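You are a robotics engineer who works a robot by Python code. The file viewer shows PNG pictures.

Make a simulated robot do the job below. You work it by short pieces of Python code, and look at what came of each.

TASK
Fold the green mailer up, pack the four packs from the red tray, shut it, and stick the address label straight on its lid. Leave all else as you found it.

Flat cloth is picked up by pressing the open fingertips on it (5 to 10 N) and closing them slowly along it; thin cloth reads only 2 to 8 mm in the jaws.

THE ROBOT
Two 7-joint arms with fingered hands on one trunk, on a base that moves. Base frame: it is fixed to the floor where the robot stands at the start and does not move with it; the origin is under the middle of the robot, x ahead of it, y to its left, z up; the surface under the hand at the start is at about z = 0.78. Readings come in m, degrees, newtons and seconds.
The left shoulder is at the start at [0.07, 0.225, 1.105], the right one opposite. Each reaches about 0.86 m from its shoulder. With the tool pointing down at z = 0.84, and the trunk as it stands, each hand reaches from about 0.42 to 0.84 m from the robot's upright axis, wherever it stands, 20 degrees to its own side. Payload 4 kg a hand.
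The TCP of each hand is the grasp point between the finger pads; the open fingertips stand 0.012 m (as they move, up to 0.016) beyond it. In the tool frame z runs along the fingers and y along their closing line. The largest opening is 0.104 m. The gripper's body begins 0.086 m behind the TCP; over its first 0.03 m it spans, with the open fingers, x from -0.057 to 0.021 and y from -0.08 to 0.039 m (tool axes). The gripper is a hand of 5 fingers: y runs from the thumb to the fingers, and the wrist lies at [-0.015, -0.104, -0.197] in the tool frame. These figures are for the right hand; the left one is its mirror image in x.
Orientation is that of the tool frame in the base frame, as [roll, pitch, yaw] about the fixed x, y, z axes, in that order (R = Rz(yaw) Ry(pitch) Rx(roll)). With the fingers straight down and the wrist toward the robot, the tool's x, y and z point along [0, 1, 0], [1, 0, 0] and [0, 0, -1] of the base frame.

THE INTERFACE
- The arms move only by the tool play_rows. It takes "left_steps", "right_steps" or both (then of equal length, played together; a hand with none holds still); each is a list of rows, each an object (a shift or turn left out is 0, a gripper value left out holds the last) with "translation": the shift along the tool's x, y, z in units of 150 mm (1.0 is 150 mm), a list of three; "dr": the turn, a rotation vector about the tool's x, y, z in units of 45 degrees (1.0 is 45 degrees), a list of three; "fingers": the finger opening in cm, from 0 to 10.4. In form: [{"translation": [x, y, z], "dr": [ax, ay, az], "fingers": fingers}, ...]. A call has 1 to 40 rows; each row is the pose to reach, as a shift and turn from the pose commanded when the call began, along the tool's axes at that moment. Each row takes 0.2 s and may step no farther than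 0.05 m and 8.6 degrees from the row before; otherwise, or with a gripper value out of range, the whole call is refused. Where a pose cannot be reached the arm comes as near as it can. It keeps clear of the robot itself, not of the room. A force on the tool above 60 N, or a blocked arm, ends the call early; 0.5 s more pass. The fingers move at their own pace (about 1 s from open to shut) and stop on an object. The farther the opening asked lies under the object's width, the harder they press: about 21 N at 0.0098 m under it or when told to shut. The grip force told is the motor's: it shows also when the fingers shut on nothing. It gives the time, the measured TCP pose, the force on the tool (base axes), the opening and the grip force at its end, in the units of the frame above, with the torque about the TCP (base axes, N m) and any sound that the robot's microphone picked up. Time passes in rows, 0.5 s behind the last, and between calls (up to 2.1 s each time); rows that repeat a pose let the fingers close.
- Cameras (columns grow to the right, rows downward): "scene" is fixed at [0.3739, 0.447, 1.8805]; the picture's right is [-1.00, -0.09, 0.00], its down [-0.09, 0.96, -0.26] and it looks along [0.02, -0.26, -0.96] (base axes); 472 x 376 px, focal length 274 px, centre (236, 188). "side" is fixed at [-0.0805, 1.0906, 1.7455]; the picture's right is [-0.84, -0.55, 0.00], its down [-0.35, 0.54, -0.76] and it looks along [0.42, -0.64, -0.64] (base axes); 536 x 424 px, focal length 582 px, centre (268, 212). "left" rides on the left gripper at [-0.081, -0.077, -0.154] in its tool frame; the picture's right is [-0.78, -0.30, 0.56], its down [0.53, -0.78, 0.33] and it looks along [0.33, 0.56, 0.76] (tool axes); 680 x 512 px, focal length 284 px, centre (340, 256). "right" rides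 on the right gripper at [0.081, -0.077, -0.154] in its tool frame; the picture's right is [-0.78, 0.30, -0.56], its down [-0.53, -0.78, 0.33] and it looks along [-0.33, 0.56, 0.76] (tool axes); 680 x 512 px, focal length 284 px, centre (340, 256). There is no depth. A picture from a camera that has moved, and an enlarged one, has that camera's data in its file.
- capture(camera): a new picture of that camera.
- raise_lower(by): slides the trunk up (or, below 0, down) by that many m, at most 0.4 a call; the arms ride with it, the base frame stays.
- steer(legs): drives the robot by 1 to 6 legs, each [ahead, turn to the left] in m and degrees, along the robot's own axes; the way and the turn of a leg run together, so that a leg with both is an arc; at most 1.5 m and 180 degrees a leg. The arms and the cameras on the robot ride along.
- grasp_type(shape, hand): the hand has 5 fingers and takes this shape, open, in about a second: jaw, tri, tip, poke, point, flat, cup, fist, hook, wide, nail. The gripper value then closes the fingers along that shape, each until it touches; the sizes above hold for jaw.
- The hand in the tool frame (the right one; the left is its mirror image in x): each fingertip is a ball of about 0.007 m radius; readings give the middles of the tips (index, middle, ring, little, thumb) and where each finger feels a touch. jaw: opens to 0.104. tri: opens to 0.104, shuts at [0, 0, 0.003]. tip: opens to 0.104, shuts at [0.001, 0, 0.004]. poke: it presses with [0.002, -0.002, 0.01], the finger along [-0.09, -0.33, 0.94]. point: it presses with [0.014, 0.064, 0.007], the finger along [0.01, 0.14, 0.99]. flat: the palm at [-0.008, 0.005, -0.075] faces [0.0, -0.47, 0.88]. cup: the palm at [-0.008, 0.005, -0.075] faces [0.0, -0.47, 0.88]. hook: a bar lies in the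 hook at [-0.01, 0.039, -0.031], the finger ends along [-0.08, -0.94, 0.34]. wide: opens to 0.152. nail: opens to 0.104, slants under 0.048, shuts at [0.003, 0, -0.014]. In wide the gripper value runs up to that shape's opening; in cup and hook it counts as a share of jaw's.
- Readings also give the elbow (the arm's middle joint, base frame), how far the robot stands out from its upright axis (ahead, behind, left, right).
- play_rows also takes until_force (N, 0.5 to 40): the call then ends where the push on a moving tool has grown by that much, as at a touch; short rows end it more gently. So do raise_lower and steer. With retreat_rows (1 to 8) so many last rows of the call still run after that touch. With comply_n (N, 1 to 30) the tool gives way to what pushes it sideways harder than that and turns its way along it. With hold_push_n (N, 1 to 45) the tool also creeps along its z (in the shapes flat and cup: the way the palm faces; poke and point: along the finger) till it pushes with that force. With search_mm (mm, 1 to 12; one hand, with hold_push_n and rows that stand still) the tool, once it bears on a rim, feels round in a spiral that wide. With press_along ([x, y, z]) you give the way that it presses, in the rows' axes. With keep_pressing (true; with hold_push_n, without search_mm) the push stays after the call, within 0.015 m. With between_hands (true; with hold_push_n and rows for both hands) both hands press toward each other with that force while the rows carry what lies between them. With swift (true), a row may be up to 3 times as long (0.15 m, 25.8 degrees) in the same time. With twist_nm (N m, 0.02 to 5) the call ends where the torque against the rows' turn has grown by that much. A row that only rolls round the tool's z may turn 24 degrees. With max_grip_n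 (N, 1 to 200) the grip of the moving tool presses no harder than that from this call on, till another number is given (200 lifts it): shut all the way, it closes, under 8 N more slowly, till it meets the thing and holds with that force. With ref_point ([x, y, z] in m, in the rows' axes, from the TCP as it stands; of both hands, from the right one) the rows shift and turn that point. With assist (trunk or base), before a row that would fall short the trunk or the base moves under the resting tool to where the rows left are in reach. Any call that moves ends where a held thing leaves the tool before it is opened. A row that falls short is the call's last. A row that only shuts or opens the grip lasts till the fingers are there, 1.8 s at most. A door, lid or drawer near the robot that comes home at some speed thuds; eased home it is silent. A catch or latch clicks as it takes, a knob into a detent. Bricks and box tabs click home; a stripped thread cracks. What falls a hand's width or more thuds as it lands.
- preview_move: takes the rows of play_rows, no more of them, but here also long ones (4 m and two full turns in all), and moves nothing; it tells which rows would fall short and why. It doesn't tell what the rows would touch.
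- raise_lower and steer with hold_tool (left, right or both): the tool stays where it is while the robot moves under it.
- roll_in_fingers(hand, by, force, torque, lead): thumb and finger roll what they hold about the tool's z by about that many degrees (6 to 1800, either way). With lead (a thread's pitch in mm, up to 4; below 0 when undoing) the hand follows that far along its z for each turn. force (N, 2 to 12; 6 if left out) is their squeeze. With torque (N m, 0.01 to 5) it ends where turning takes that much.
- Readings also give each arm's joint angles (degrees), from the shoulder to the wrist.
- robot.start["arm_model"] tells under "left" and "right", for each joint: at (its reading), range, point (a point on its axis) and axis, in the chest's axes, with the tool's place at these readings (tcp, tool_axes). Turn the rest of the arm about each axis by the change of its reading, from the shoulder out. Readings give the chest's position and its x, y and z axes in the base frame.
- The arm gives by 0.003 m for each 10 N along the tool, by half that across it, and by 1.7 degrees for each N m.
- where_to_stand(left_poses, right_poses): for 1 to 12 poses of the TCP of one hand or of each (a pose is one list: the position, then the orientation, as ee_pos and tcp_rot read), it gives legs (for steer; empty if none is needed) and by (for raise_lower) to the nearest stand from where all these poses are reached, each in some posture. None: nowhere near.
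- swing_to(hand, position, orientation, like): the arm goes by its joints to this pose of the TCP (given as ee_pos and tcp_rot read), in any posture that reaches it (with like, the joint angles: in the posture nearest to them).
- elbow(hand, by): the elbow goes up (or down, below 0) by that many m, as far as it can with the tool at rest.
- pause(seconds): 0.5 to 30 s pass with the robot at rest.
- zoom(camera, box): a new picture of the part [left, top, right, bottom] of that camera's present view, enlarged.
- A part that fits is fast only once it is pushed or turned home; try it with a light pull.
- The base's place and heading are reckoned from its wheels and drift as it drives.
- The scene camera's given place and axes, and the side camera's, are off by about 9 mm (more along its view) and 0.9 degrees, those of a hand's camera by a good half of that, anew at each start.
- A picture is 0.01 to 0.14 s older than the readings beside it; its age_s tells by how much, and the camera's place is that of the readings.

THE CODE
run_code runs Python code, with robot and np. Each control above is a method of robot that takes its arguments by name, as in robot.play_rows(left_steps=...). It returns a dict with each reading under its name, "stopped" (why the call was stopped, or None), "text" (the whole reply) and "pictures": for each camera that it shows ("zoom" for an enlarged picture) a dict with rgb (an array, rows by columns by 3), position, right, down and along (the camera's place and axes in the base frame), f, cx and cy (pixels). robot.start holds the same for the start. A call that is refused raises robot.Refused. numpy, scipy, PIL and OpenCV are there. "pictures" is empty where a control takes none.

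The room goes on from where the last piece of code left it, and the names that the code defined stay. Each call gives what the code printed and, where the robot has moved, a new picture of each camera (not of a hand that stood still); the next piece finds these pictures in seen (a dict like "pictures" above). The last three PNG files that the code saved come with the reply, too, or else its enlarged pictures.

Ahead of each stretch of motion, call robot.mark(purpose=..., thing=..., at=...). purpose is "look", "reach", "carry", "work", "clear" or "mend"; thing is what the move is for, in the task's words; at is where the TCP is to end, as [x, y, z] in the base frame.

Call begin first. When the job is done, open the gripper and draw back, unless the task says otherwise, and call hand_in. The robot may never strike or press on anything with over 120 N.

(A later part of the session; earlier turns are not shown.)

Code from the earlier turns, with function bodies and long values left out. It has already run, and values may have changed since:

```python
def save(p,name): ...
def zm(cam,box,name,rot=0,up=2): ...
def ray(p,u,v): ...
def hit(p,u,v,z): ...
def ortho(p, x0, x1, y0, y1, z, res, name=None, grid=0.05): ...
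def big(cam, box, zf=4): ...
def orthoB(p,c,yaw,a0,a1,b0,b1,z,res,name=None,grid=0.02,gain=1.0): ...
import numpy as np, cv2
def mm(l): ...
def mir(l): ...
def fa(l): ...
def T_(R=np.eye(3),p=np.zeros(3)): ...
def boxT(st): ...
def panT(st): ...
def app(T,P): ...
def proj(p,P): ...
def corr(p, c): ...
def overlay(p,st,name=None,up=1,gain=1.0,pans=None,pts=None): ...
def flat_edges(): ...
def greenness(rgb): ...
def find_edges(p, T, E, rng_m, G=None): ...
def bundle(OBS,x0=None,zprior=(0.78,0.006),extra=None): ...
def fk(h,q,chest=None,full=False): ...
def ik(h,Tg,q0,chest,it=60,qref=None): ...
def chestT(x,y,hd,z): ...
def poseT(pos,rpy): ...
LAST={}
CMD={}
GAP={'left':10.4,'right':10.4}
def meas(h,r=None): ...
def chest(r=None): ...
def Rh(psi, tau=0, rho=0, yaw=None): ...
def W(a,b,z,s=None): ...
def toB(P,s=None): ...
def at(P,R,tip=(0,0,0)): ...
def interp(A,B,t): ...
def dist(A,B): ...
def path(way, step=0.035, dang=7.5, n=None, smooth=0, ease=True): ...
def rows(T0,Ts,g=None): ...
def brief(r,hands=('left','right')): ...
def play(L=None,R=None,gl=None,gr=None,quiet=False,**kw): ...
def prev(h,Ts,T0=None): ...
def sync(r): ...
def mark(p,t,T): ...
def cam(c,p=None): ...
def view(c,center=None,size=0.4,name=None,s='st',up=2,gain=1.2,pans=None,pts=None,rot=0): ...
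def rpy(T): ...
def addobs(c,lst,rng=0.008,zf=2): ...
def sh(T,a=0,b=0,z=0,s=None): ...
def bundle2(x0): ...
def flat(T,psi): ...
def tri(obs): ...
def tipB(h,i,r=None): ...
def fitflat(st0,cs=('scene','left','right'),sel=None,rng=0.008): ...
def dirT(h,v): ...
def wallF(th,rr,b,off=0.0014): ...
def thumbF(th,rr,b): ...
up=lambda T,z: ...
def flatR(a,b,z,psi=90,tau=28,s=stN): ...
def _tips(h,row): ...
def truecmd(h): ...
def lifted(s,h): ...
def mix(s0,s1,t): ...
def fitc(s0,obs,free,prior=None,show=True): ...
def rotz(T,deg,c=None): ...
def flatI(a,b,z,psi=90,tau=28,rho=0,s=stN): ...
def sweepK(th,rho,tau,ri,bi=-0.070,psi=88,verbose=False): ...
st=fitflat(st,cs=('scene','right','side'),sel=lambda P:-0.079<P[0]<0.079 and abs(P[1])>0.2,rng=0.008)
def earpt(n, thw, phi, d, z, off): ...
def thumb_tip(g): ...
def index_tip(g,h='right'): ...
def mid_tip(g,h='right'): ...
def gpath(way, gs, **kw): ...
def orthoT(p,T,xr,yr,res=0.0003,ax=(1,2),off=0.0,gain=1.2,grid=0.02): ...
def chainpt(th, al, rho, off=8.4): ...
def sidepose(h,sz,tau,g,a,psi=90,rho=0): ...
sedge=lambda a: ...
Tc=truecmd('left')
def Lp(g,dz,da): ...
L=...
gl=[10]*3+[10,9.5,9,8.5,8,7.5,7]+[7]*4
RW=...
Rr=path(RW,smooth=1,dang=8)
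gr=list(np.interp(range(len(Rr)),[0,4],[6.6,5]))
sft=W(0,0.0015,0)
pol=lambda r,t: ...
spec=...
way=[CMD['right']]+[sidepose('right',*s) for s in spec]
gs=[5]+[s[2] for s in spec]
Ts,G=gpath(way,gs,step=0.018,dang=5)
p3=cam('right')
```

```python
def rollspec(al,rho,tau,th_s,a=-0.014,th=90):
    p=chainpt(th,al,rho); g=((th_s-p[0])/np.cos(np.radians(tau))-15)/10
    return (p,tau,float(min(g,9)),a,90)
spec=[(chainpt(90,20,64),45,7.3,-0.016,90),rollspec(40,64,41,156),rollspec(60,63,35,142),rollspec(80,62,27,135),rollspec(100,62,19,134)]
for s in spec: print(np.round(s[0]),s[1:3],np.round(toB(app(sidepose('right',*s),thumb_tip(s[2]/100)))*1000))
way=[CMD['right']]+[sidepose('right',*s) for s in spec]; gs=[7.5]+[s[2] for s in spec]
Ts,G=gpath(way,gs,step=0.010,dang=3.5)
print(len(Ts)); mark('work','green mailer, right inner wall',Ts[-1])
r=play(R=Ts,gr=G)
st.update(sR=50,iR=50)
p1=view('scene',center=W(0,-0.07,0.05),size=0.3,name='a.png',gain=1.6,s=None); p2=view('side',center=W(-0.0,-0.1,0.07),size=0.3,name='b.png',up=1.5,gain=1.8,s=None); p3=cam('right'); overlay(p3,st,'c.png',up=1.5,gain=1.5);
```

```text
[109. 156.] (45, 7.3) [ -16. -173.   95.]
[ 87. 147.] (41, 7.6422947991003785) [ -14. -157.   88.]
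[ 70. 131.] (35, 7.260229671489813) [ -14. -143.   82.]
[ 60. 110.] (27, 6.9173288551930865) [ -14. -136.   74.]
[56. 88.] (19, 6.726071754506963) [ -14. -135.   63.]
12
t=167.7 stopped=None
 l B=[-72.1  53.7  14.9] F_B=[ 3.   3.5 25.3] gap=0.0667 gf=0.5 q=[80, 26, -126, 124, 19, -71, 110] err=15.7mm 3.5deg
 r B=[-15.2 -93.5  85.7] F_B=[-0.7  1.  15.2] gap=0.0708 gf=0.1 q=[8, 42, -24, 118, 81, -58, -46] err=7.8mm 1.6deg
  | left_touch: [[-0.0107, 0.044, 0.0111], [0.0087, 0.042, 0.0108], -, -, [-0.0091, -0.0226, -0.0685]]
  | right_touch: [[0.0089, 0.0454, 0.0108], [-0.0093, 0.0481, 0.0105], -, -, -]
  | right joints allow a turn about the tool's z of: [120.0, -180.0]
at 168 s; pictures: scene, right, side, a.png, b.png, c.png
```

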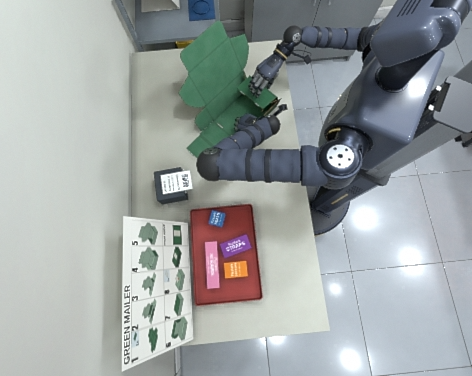

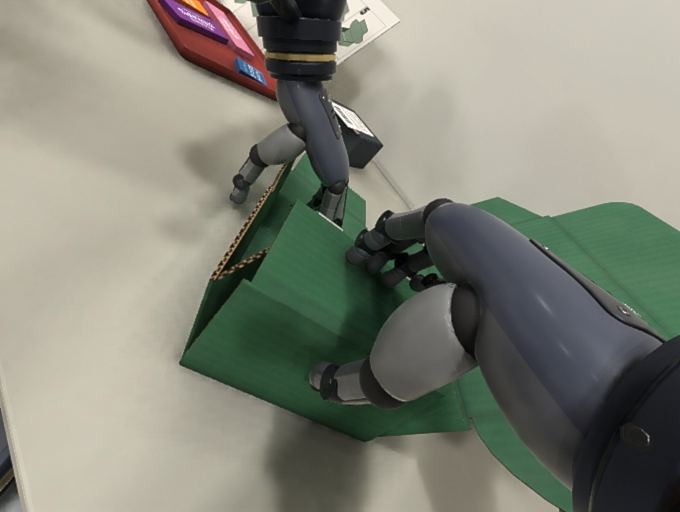

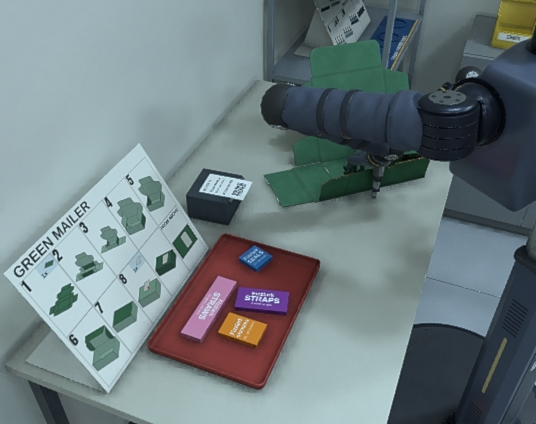

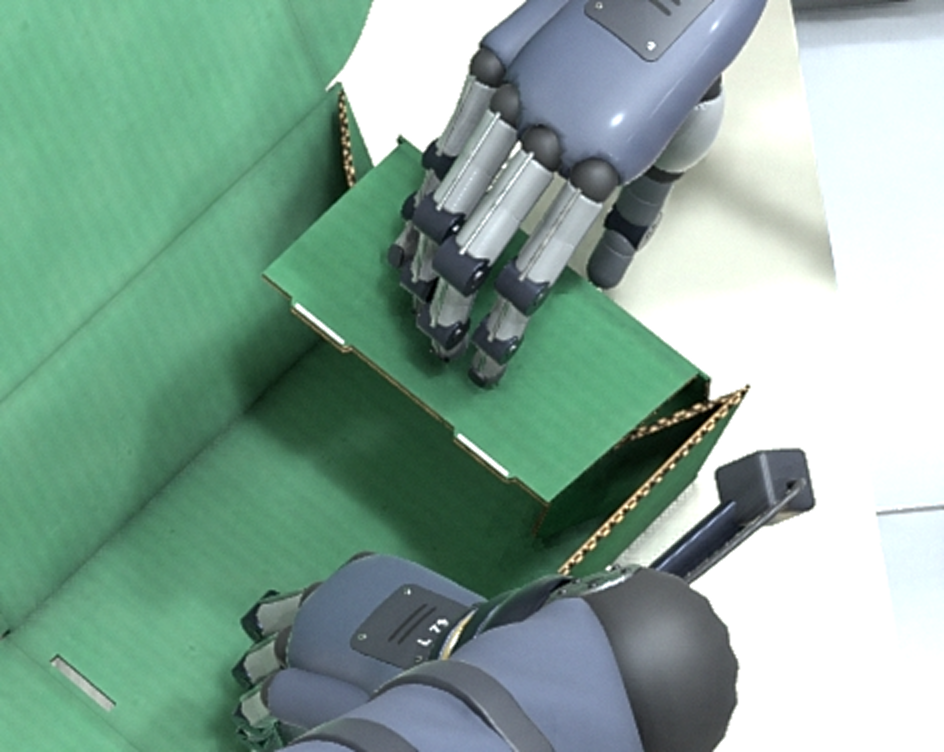

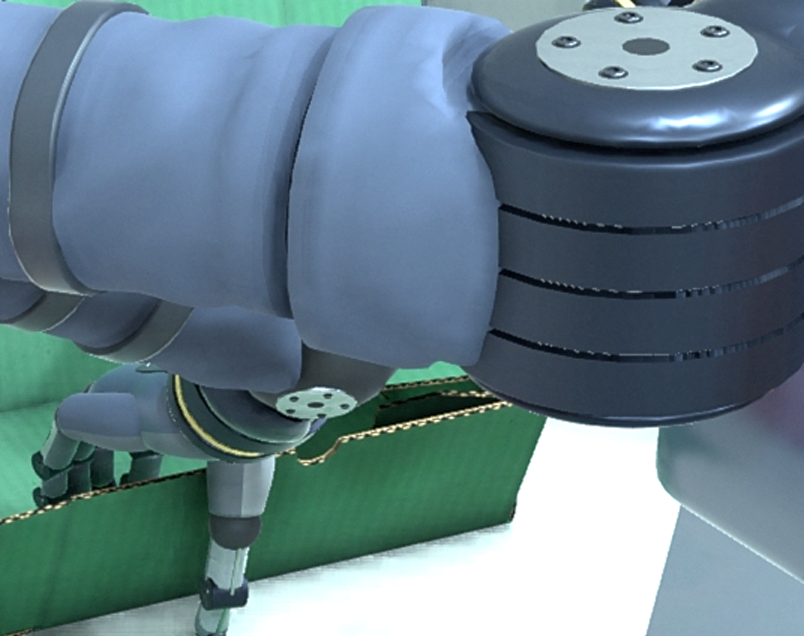

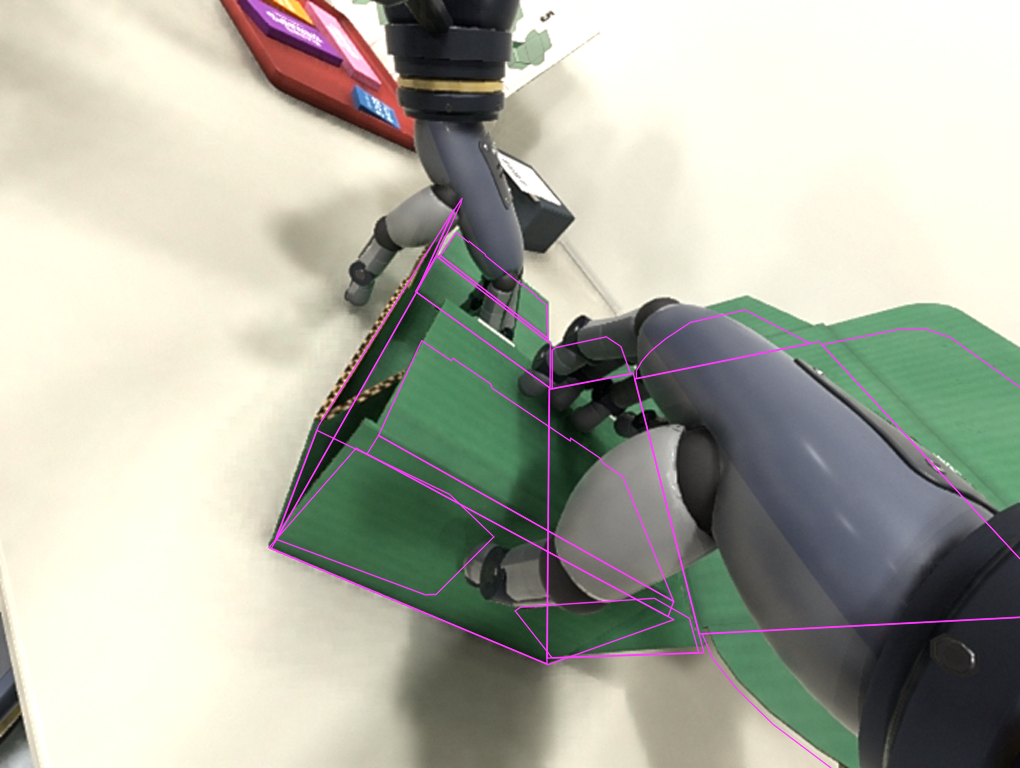

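```python
p3['up']=1.5
obs=[(p1,548,501,'iR',(-74,-298)),(p1,265,273,'iR',(74,-298)),(p1,708,378,'oR',(-81,-210)),(p1,402,137,'oR',(81,-210)),(p1,748,388,'F',(-163.5,-122)),(p1,340,86,'K',(163.5,-122)),
(p3,441,299,'iR',(-74,-298)),(p3,367,419,'oR',(-81,-210,0)),(p3,317,417,'F',(-163.5,-122)),(p3,270,546,'base',(-81,-125,0)),(p3,549,661,'base',(81,-125,0)),(p3,703,647,'K',(163.5,-122)),
(p1,631,436,'eFR',(-158,-172)),(p1,353,185,'eKR',(158,-165))]
s2=fitc(dict(st,eFR=140,eKR=120,K=64,oR=100,sR=40,iR=40),obs,['x','y','yaw','F','K','oR','sR','iR','eFR','eKR'],prior={'x':0.002,'y':0.002,'yaw':0.5})
overlay(p1,s2,'a.png',up=2,gain=1.6); overlay(p2,s2,'b.png',up=1.5,gain=1.8); q=view('left',center=W(-0.03,-0.1,0.04),size=0.2,name='c.png',up=1.5,gain=2.5,s=s2)
print([tipB('right',i).tolist() for i in range(5)], LAST['r']['right_ft_torque'])
```

```text
{'x': (0.406, 0.0008), 'y': (-0.182, 0.0007), 'yaw': (-37.1, 0.3), 'F': (79.8, 0.9), 'K': (62.4, 1.8), 'oR': (97.7, 0.8), 'sR': (42.7, 19.3), 'iR': (36.5, 20.8), 'eFR': (156.2, 2.1), 'eKR': (131.5, 3.5)} res mm [ 0.2  0.8  0.4  1.5  0.5  0.8  2.7  2.1  1.3  1.5  2.4  2.5  0.7 10. ]
[[-21.2, -50.9, 96.7], [-4.5, -49.7, 99.8], [11.7, -54.4, 100.6], [28.2, -57.9, 113.2], [-15.0, -131.1, 69.1]] [0.52, -0.5, 0.04]
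at 168 s; pictures: a.png, b.png, c.png
```

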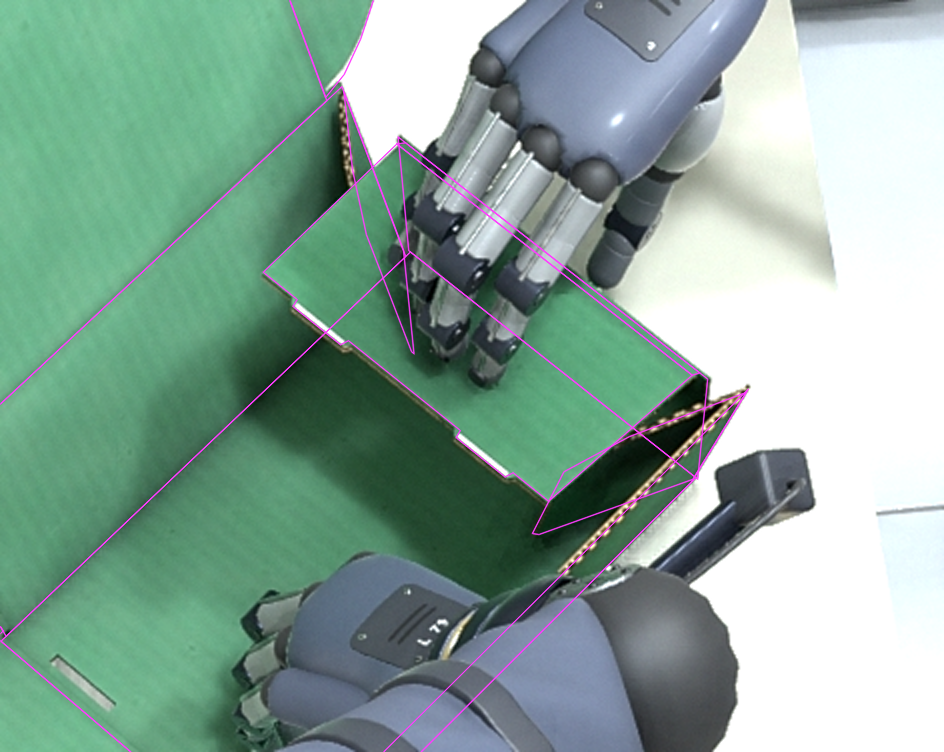

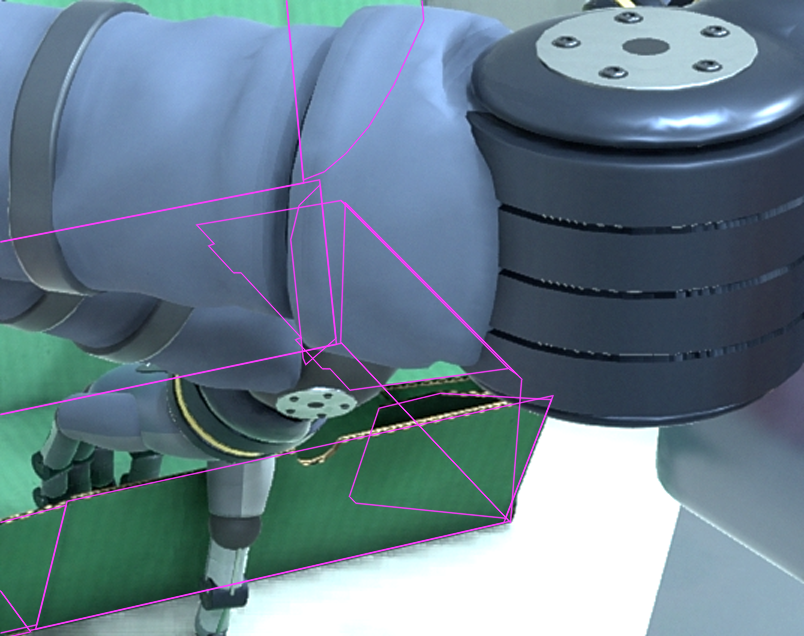

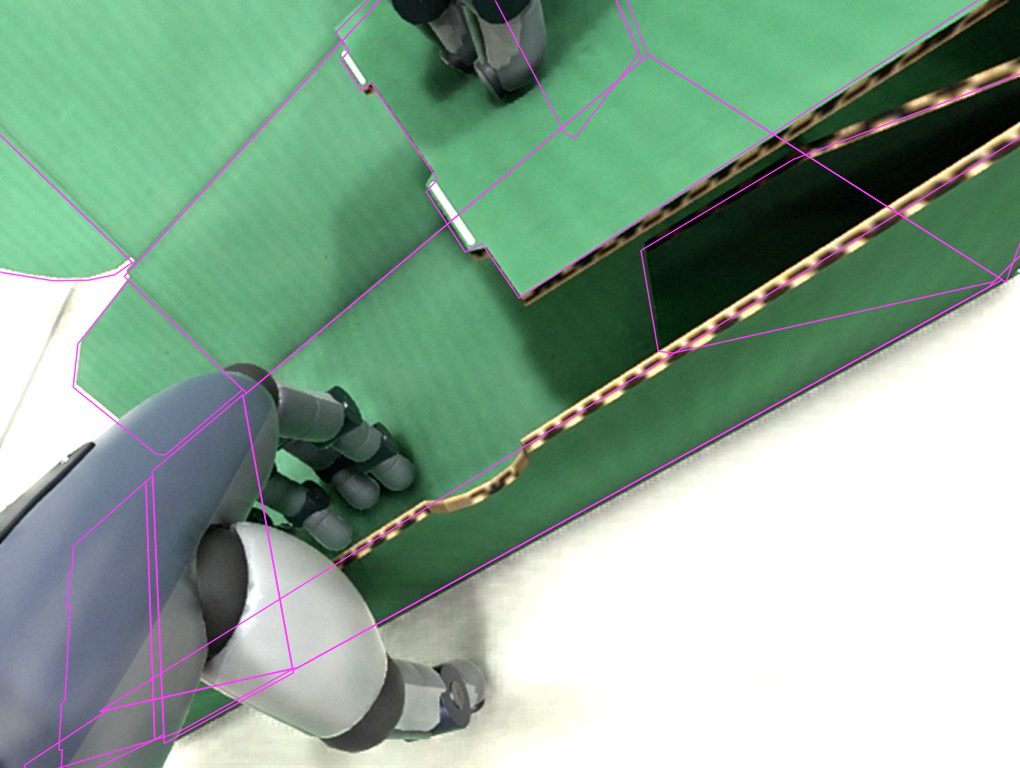

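```python
st.update(s2)
p1=view('scene',center=W(0.17,0,0.2),size=0.45,name='a.png'); p2=view('side',center=W(0.2,0,0.22),size=0.35,name='b.png',up=1.5)
p3=cam('right'); overlay(p3,st,'c.png',up=1.5,gain=1.2);
```

```text
at 168 s; pictures: a.png, b.png, c.png
```

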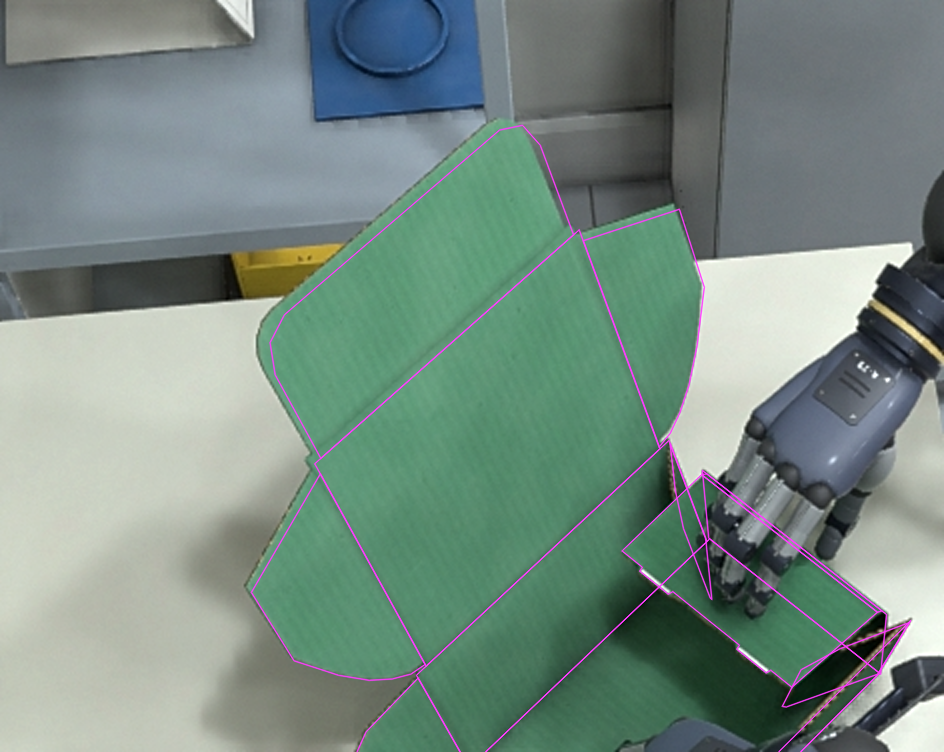

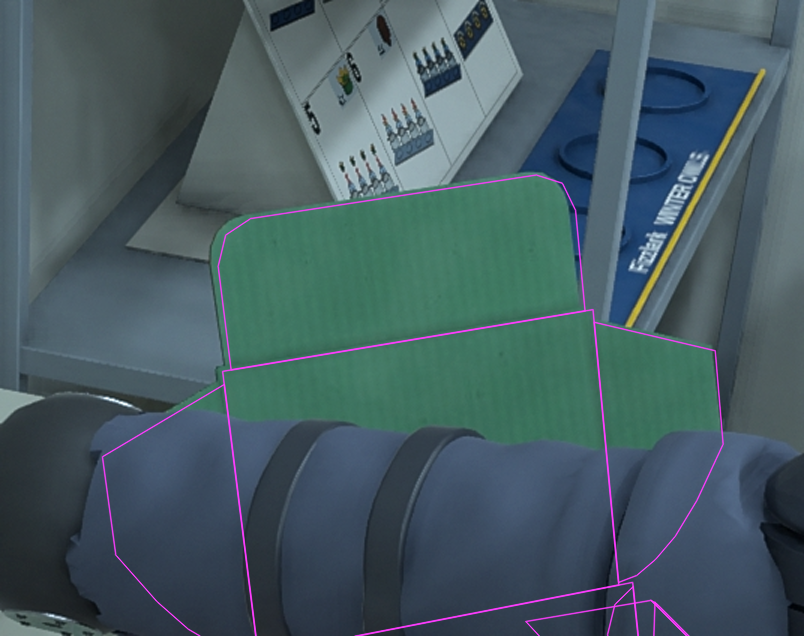

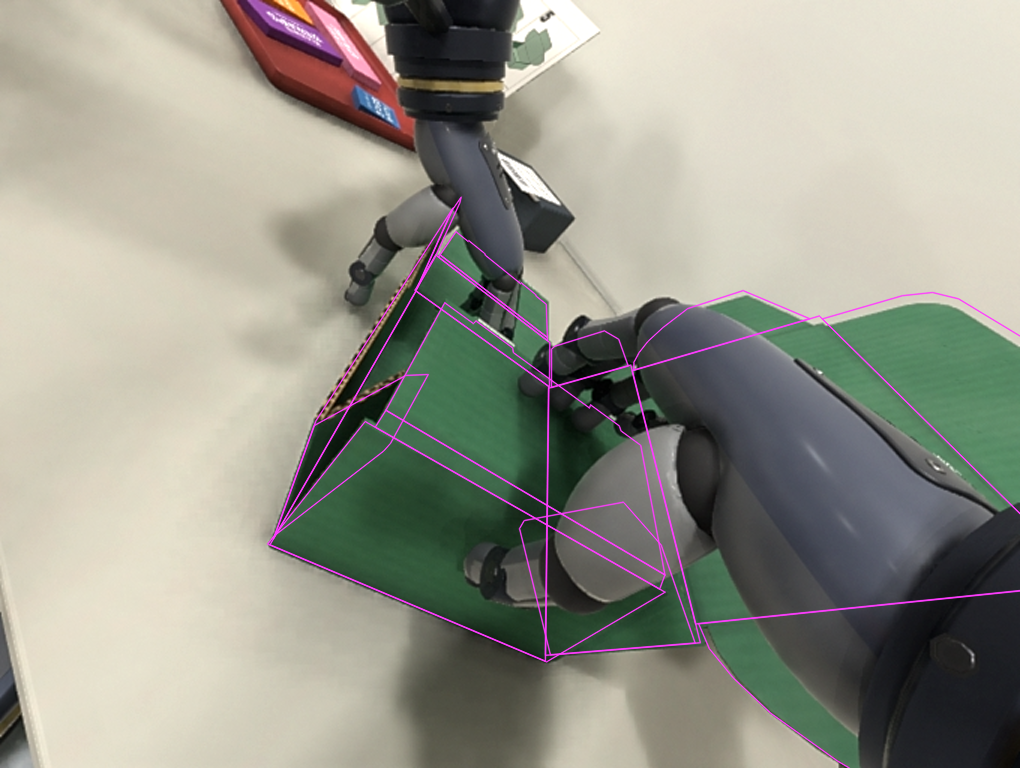

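```python
st['lid']=-0.9; st.update(sR=75,iR=4)
def lidp(t,r,off,tau,b=0.06):
    c,s=np.cos(np.radians(t)),np.sin(np.radians(t))
    return at(W((79.4+r*c+off*s)/1000,b,(1.4+r*s-off*c)/1000),Rh(0,tau))
LW=[CMD['left'],at(W(-0.079,0.055,0.022),Rh(0,-3)),at(W(-0.084,0.056,0.115),Rh(0,-3)),at(W(0.09,0.06,0.30),Rh(0,-6)),at(W(0.205,0.06,0.335),Rh(0,-10)),at(W(0.228,0.06,0.30),Rh(0,-12)),lidp(61.7,291,0,-12)]
L1=path(LW[:2],n=3)+path(LW[1:],smooth=1,step=0.04)
g1=[7,7.3,7.6]+list(np.interp(range(len(L1)-3),[0,3,len(L1)-7,len(L1)-4],[8,8,7,5.5]))
L2,g2=gpath([L1[-1],lidp(68,291,-16,-10),lidp(76,290,-14,-6),lidp(84,290,-9,-3),lidp(88,290,0,-2)],[5.5,4.5,3.5,2.5,1.2],step=0.018)
L2+=[L2[-1]]; g2+=[0]
print(len(L1),len(L2)); print(prev('left',L1+L2)[:300])
for T,g in zip(L1+L2,g1+g2):
    f=toB(app(T,mid_tip(g/100,'left')))*1000; t=toB(app(T,thumb_tip(g/100)))*1000
    print(np.round(f[[0,2]]),np.round(t[[0,2]]),round(g,1),'ang',round(np.degrees(np.arctan2(f[2]-1.4,f[0]-79.4)),1),'r',round(np.hypot(f[2]-1.4,f[0]-79.4)))
```

```text
18 10
every row is in reach
left fingertips at the last pose, as now bent (base frame): [[0.543, -0.218, 1.066], [0.554, -0.205, 1.067], [0.555, -0.185, 1.069], [0.566, -0.175, 1.082], [0.482, -0.164, 1.07]]
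[-36.   1.] [-121.    8.] 7 ang -179.8 r 116
[-35.   8.] [-123.   15.] 7.3 ang 176.5 r 115
[-34.  16.] [-125.   22.] 7.6 ang 172.9 r 115
[-33.  36.] [-128.   43.] 8.0 ang 162.7 r 118
[-35.  74.] [-130.   81.] 8.0 ang 147.5 r 136
[-22. 108.] [-117.  116.] 8.0 ang 133.4 r 147
[ -2. 141.] [-97. 149.] 8.0 ang 120.4 r 161
[ 21. 170.] [-73. 179.] 7.9 ang 109.2 r 179
[ 46. 198.] [-46. 207.] 7.8 ang 99.7 r 199
[ 71. 225.] [-19. 235.] 7.6 ang 92.0 r 224
[ 98. 251.] [  8. 262.] 7.5 ang 85.8 r 250
[127. 274.] [ 39. 285.] 7.4 ang 80.0 r 277
[157. 296.] [ 70. 309.] 7.2 ang 75.3 r 305
[192. 308.] [107. 322.] 7.1 ang 69.9 r 327
[228. 315.] [144. 331.] 7.0 ang 64.7 r 347
[257. 303.] [178. 320.] 6.5 ang 59.5 r 350
[258. 266.] [185. 284.] 6.0 ang 56.0 r 319
[250. 247.] [182. 263.] 5.5 ang 55.1 r 299
[241. 251.] [175. 266.] 5.3 ang 57.0 r 297
[225. 258.] [161. 272.] 5.0 ang 60.5 r 295
[208. 265.] [148. 278.] 4.6 ang 64.0 r 294
[191. 271.] [134. 282.] 4.2 ang 67.6 r 292
[173. 276.] [120. 285.] 3.8 ang 71.3 r 290
[155. 280.] [106. 287.] 3.4 ang 74.9 r 289
[136. 283.] [ 92. 289.] 2.9 ang 78.6 r 288
[117. 286.] [ 79. 290.] 2.2 ang 82.6 r 287
[102. 287.] [ 75. 290.] 1.2 ang 85.4 r 286
[ 96. 287.] [ 81. 290.] 0 ang 86.6 r 286
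at 168 s; pictures: scene, side
```

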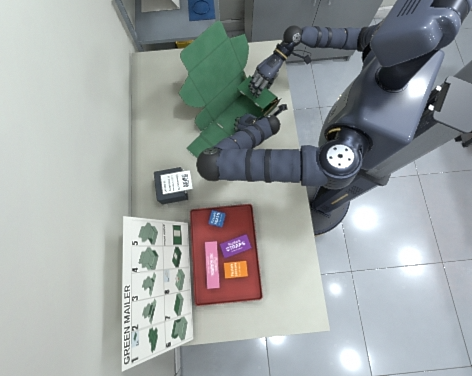

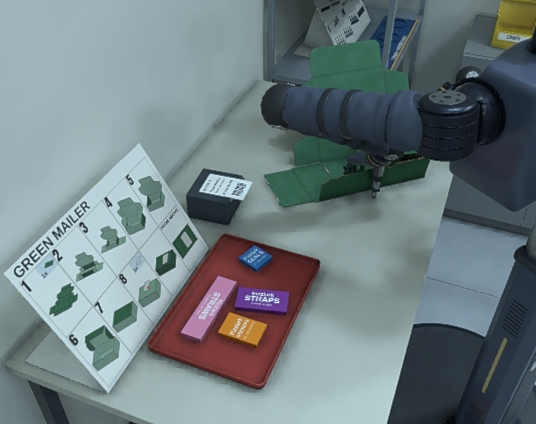

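```python
mark('reach','green mailer, lid (to hold the back wall upright)',L2[-1])
r=play(L=L1+L2,gl=g1+g2)
st.update(K=87,lid=1,F=76,eKR=100)
p1=view('scene',center=W(0,-0.07,0.05),size=0.3,name='a.png',gain=1.6); p2=view('side',center=W(0.0,-0.08,0.07),size=0.3,name='b.png',up=1.5,gain=1.8); p3=cam('right'); overlay(p3,st,'c.png',up=1.5,gain=1.5);
```

```text
t=174.2 stopped=None
 l B=[ 89.4  58.2 291.8] F_B=[ 1.4 -0.4  2. ] gap=0.0117 gf=21.0 q=[113, 24, -106, 104, 76, -64, 70] err=1.9mm 0.1deg
 r B=[-11.5 -96.2  83.1] F_B=[-1.3 -3.  10. ] gap=0.0681 gf=0.2 q=[8, 43, -25, 118, 81, -57, -45] err=5.0mm 0.9deg
  | left_touch: [[-0.0046, 0.0073, 0.0041], [0.0105, 0.0064, 0.0028], [0.0285, 0.0071, 0.001], -, [-0.0018, 0.0039, -0.0022]]
  | right_touch: [-, [-0.0091, 0.0415, 0.0115], -, -, -]
  | left joints allow a turn about the tool's z of: [150.0, -140.0]
at 174 s; pictures: scene, right, left, side, a.png, b.png, c.png
```

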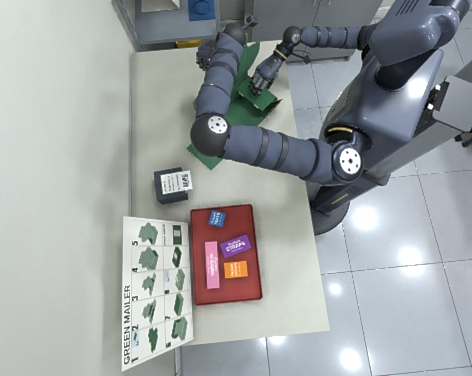

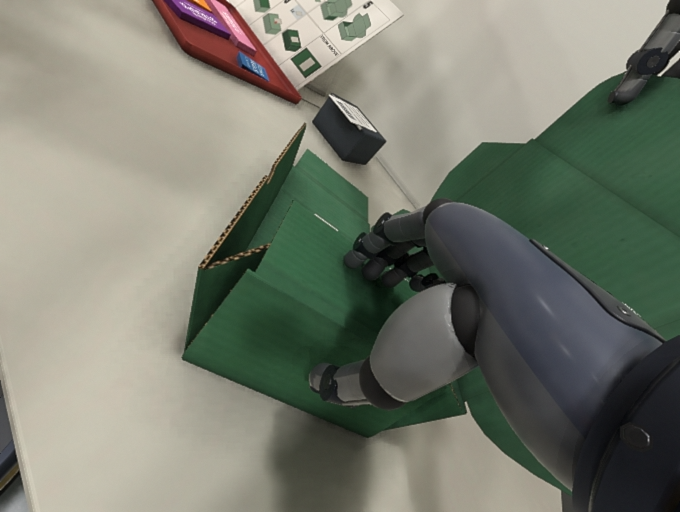

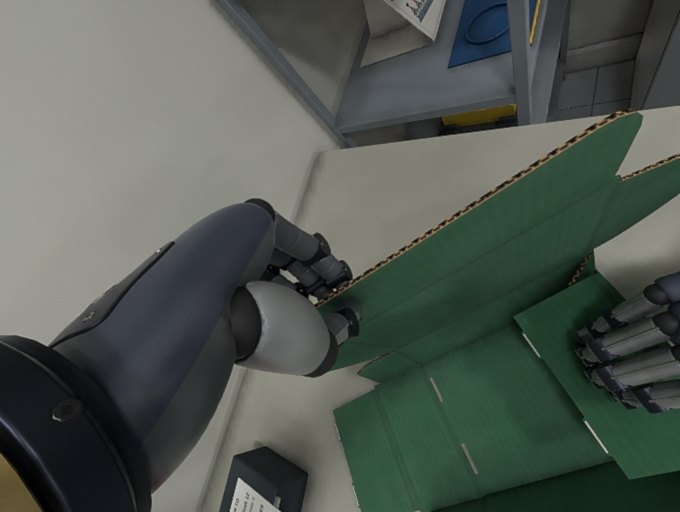

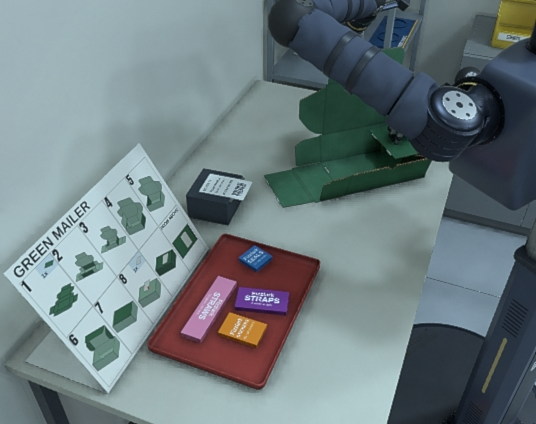

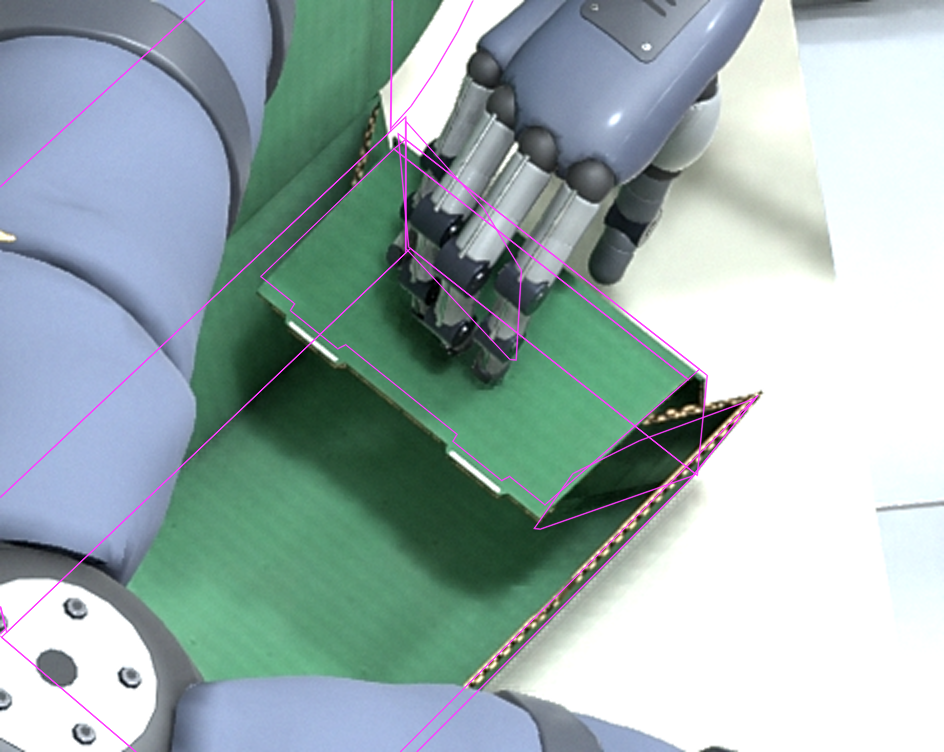

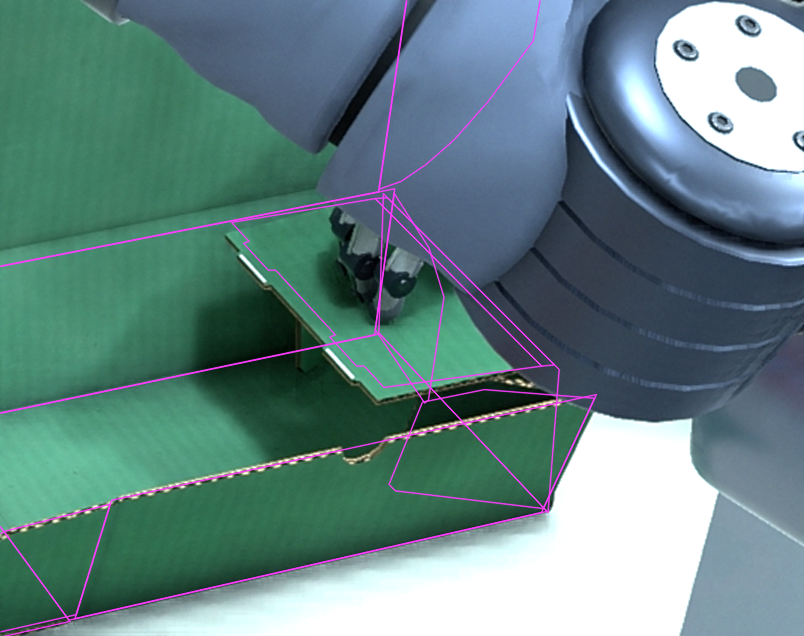

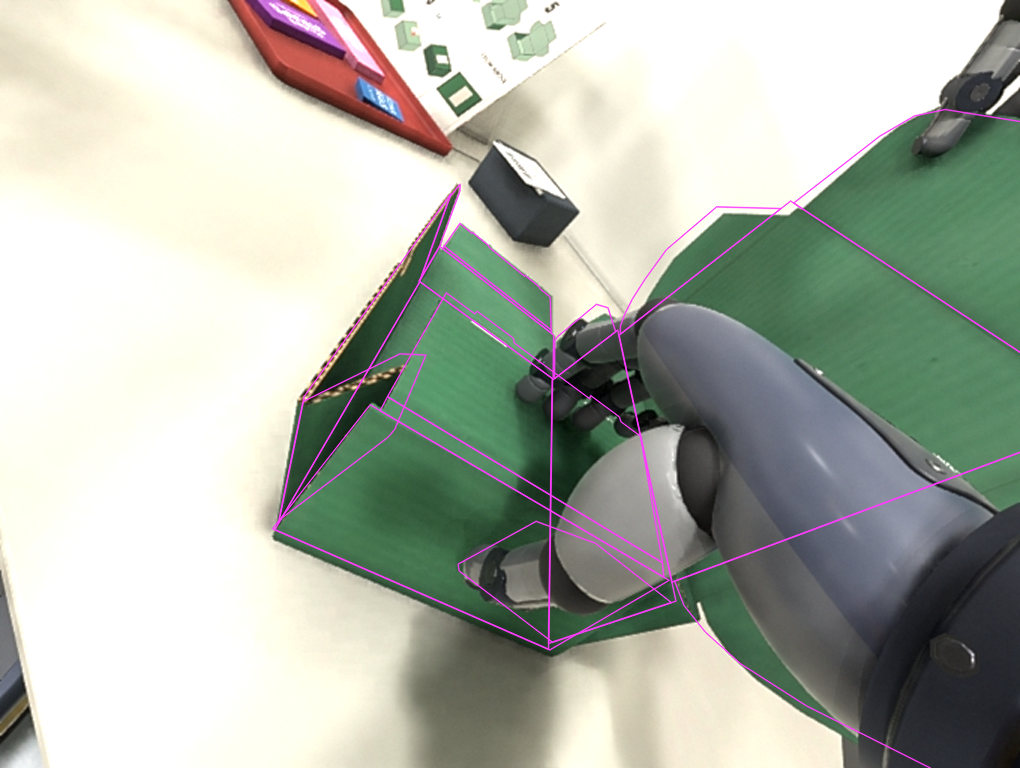

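```python
spec=[rollspec(85,62,24,135,th=89),rollspec(68,62,31,136,th=88)]
for s in spec: print(np.round(s[0]),s[1:3],np.round(toB(app(sidepose('right',*s),thumb_tip(s[2]/100)))*1000))
way=[CMD['right']]+[sidepose('right',*s) for s in spec]; gs=[GAP['right']]+[s[2] for s in spec]
Ts,G=gpath(way,gs,step=0.008,dang=3.5)
print(len(Ts),np.round(G,2)); mark('mend','green mailer, right ears',Ts[-1])
r=play(R=Ts,gr=None)
st.update(K=87,lid=1,F=74,eKR=92,eFR=100,oR=88,sR=64,iR=4)
p1=view('scene',center=W(0,-0.07,0.05),size=0.3,name='a.png',gain=1.6); p2=view('side',center=W(0.0,-0.08,0.07),size=0.3,name='b.png',up=1.5,gain=1.8); p3=cam('right'); overlay(p3,st,'c.png',up=1.5,gain=1.5);
```

```text
[ 60. 106.] (24, 6.693098113446058) [ -14. -136.   74.]
[ 70. 125.] (31, 6.186614718734276) [ -14. -137.   87.]
5 [6.72 6.7  6.55 6.32 6.19]
t=176.3 stopped=None
 l B=[ 90.2  59.1 293.8] F_B=[ 1.  -0.8  5.9] gap=0.0099 gf=21.2 q=[113, 25, -106, 104, 76, -64, 70] err=2.8mm 0.2deg
 r B=[ -14.2 -105.   107.7] F_B=[ 0.3 -1.3  0.4] gap=0.0679 gf=0.0 q=[1, 44, -16, 117, 96, -54, -58] err=0.9mm 0.2deg
  | left_touch: [[-0.0051, 0.0072, 0.0022], [0.0109, 0.0067, 0.0033], [0.0287, 0.0075, 0.0], [0.0421, 0.0062, -0.0125], [-0.002, 0.0034, -0.0011]]
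  | right_touch: [-, [-0.0075, 0.04, 0.0127], -, -, -]
  | right joints allow a turn about the tool's z of: [130.0, -170.0]
at 176 s; pictures: scene, right, side, a.png, b.png, c.png
```

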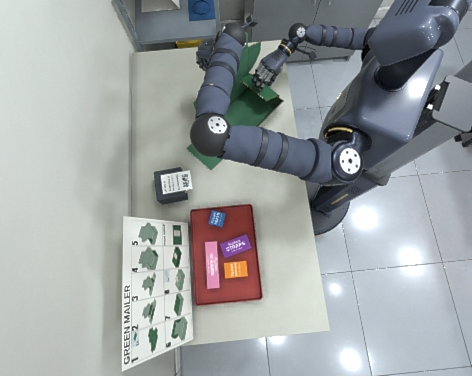

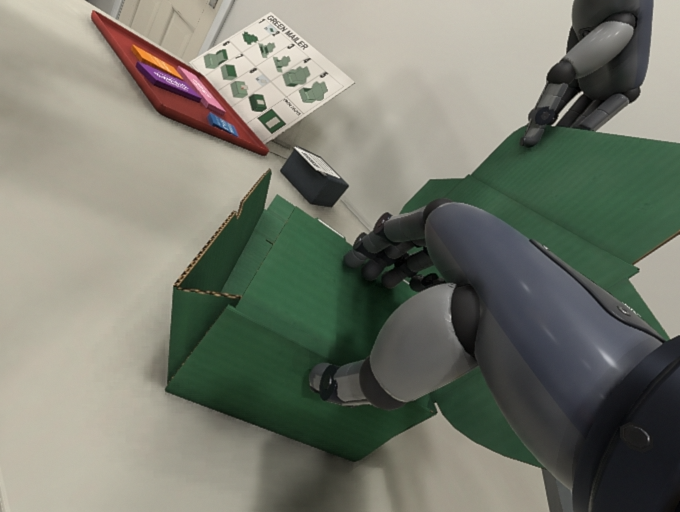

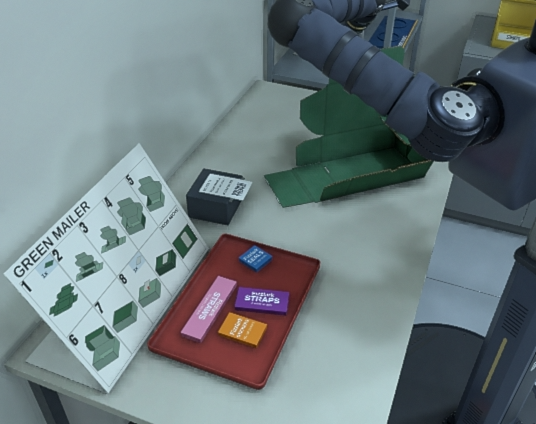

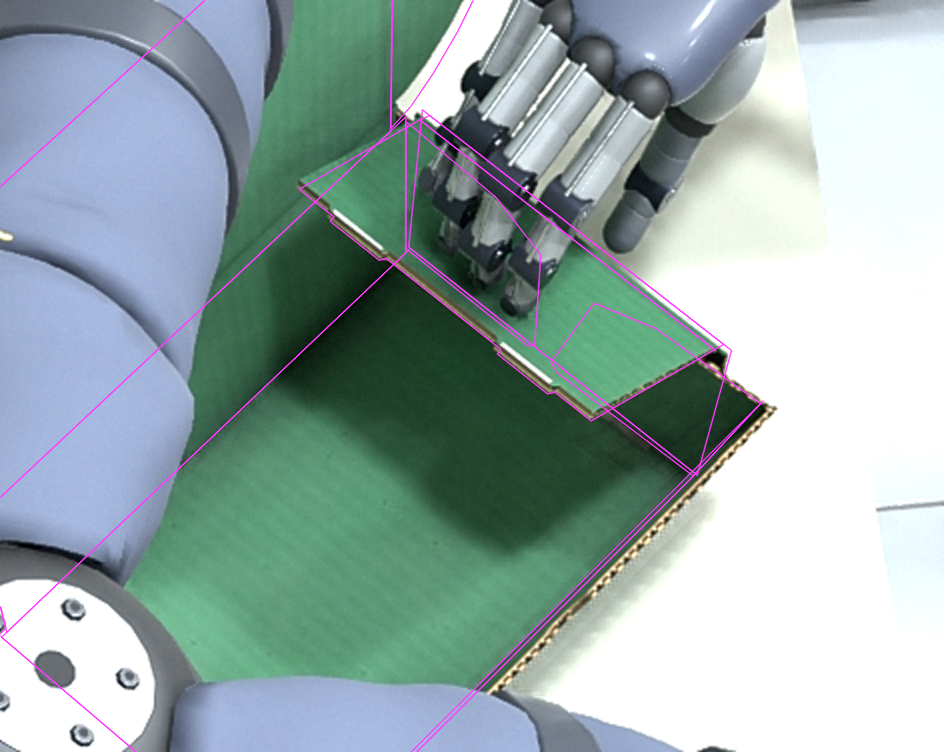

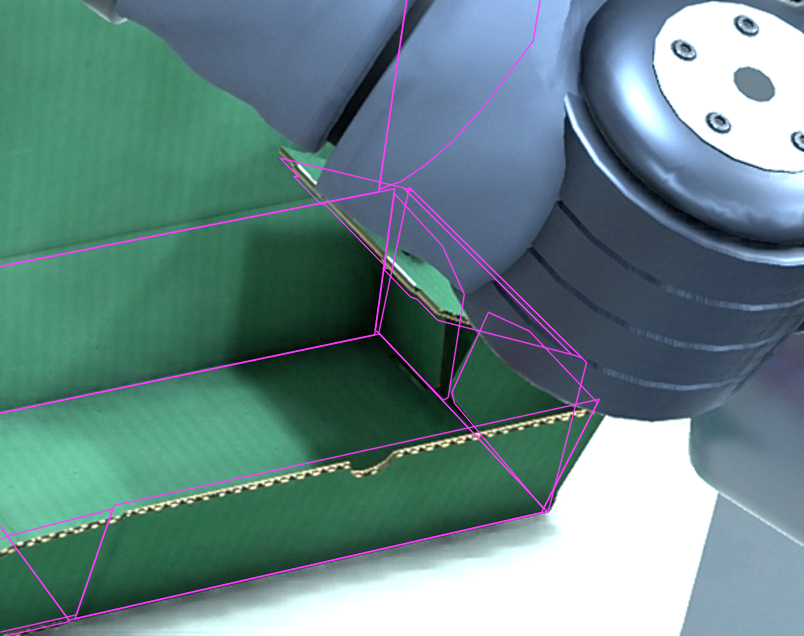

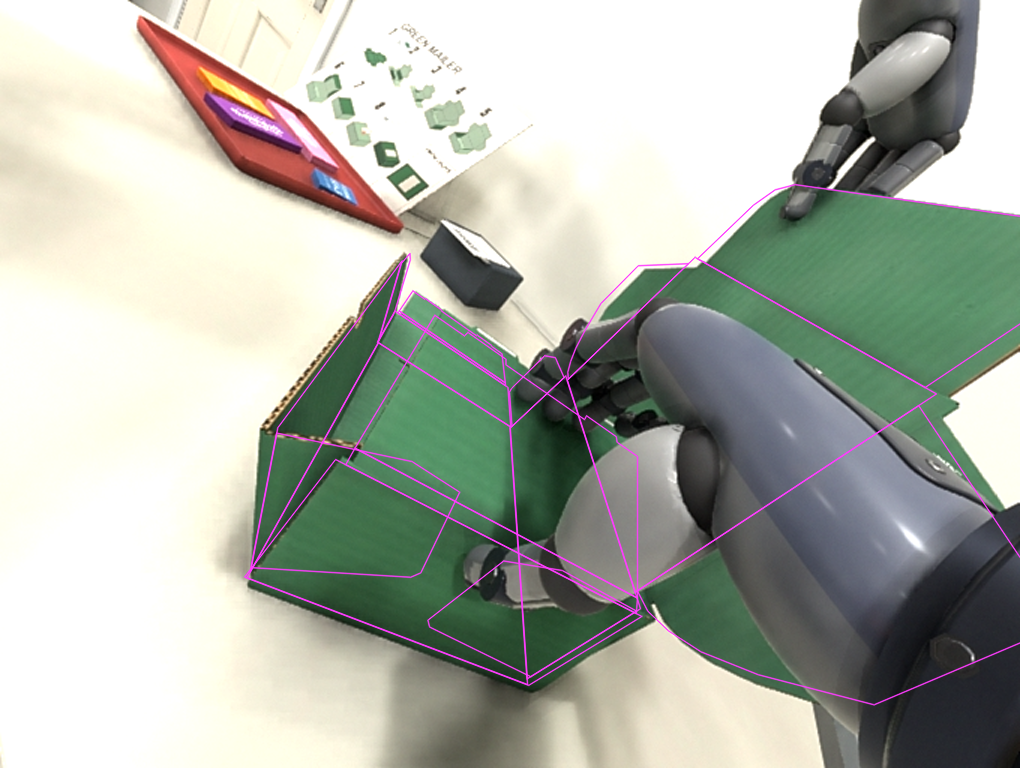

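```python
def rs(p,tau,th_s,a=-0.014):
    g=((th_s-p[0])/np.cos(np.radians(tau))-15)/10
    return (np.array(p,float),tau,float(min(g,9)),a,90)
spec=[rs((61.5,106),25,135.5),rs((61.5,84),17,135),rs((68,66),10,134.5),rs((76.5,54),5,134)]
for s in spec: print(np.round(s[0]),s[1:3],np.round(toB(app(sidepose('right',*s),thumb_tip(s[2]/100)))*1000))
way=[CMD['right']]+[sidepose('right',*s) for s in spec]; gs=[GAP['right']]+[s[2] for s in spec]
Ts,G=gpath(way,gs,step=0.008,dang=3.5)
# no opening steps under 3 mm
def qg(G,g0):
    out=[];c=g0
    for i,g in enumerate(G):
        if abs(g-c)>=0.32: c=g
        out.append(c)
    return out
G=qg(G,GAP['right']); print(len(Ts),np.round(G,2)); mark('work','green mailer, right inner wall',Ts[-1])
r=play(R=Ts,gr=G)
st.update(K=84,lid=4,F=84,eKR=92,eFR=92,oR=90,sR=95,iR=40)
p1=view('scene',center=W(0,-0.07,0.05),size=0.3,name='a.png',gain=1.6); p2=view('side',center=W(0.0,-0.08,0.07),size=0.3,name='b.png',up=1.5,gain=1.8); p3=cam('right'); overlay(p3,st,'c.png',up=1.5,gain=1.5);
```

```text
[ 62. 106.] (25, 6.664996600322439) [ -14. -136.   73.]
[62. 84.] (17, 6.185834410180538) [ -14. -136.   63.]
[68. 66.] (10, 5.2525869690402045) [ -14. -135.   56.]
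[76. 54.] (5, 4.271964065874248) [ -14. -134.   51.]
9 [6.73 6.73 6.73 6.38 6.38 5.73 5.28 4.64 4.27]
t=178.7 stopped=stopped in row 9 (right hand): the force on the tool passed its limit at 61 N (the readings are from after the stop); the commanded pose is now the measured one
 l B=[ 91.   60.  293.9] F_B=[1.6 1.7 4.2] gap=0.0086 gf=21.0 q=[114, 25, -106, 103, 76, -64, 69] err=3.1mm 0.2deg
 r B=[-10.  -95.6  95.1] F_B=[-1.1 -0.8 10.9] gap=0.0522 gf=6.7 q=[14, 44, -28, 120, 75, -62, -37] err=0.0mm 0.0deg
  | left_touch: [[-0.0049, 0.0071, 0.0047], [0.0112, 0.007, 0.0034], [0.0284, 0.0065, 0.0009], [0.0429, 0.0061, -0.011], [-0.0023, 0.0042, -0.001]]
  | right_touch: [[0.0098, 0.036, 0.0104], [-0.0072, 0.0352, 0.0106], -, -, [0.0011, -0.0237, 0.0041]]
  | right joints allow a turn about the tool's z of: [130.0, -190.0]
  | stops so far: 1, the hardest at 61 N
  | stopped in row 9 (right hand): the force on the tool passed its limit at 61 N (the readings are from after the stop); the commanded pose is now the measured one
at 179 s; hardest force stop 61 N; pictures: scene, right, side, a.png, b.png, c.png
```

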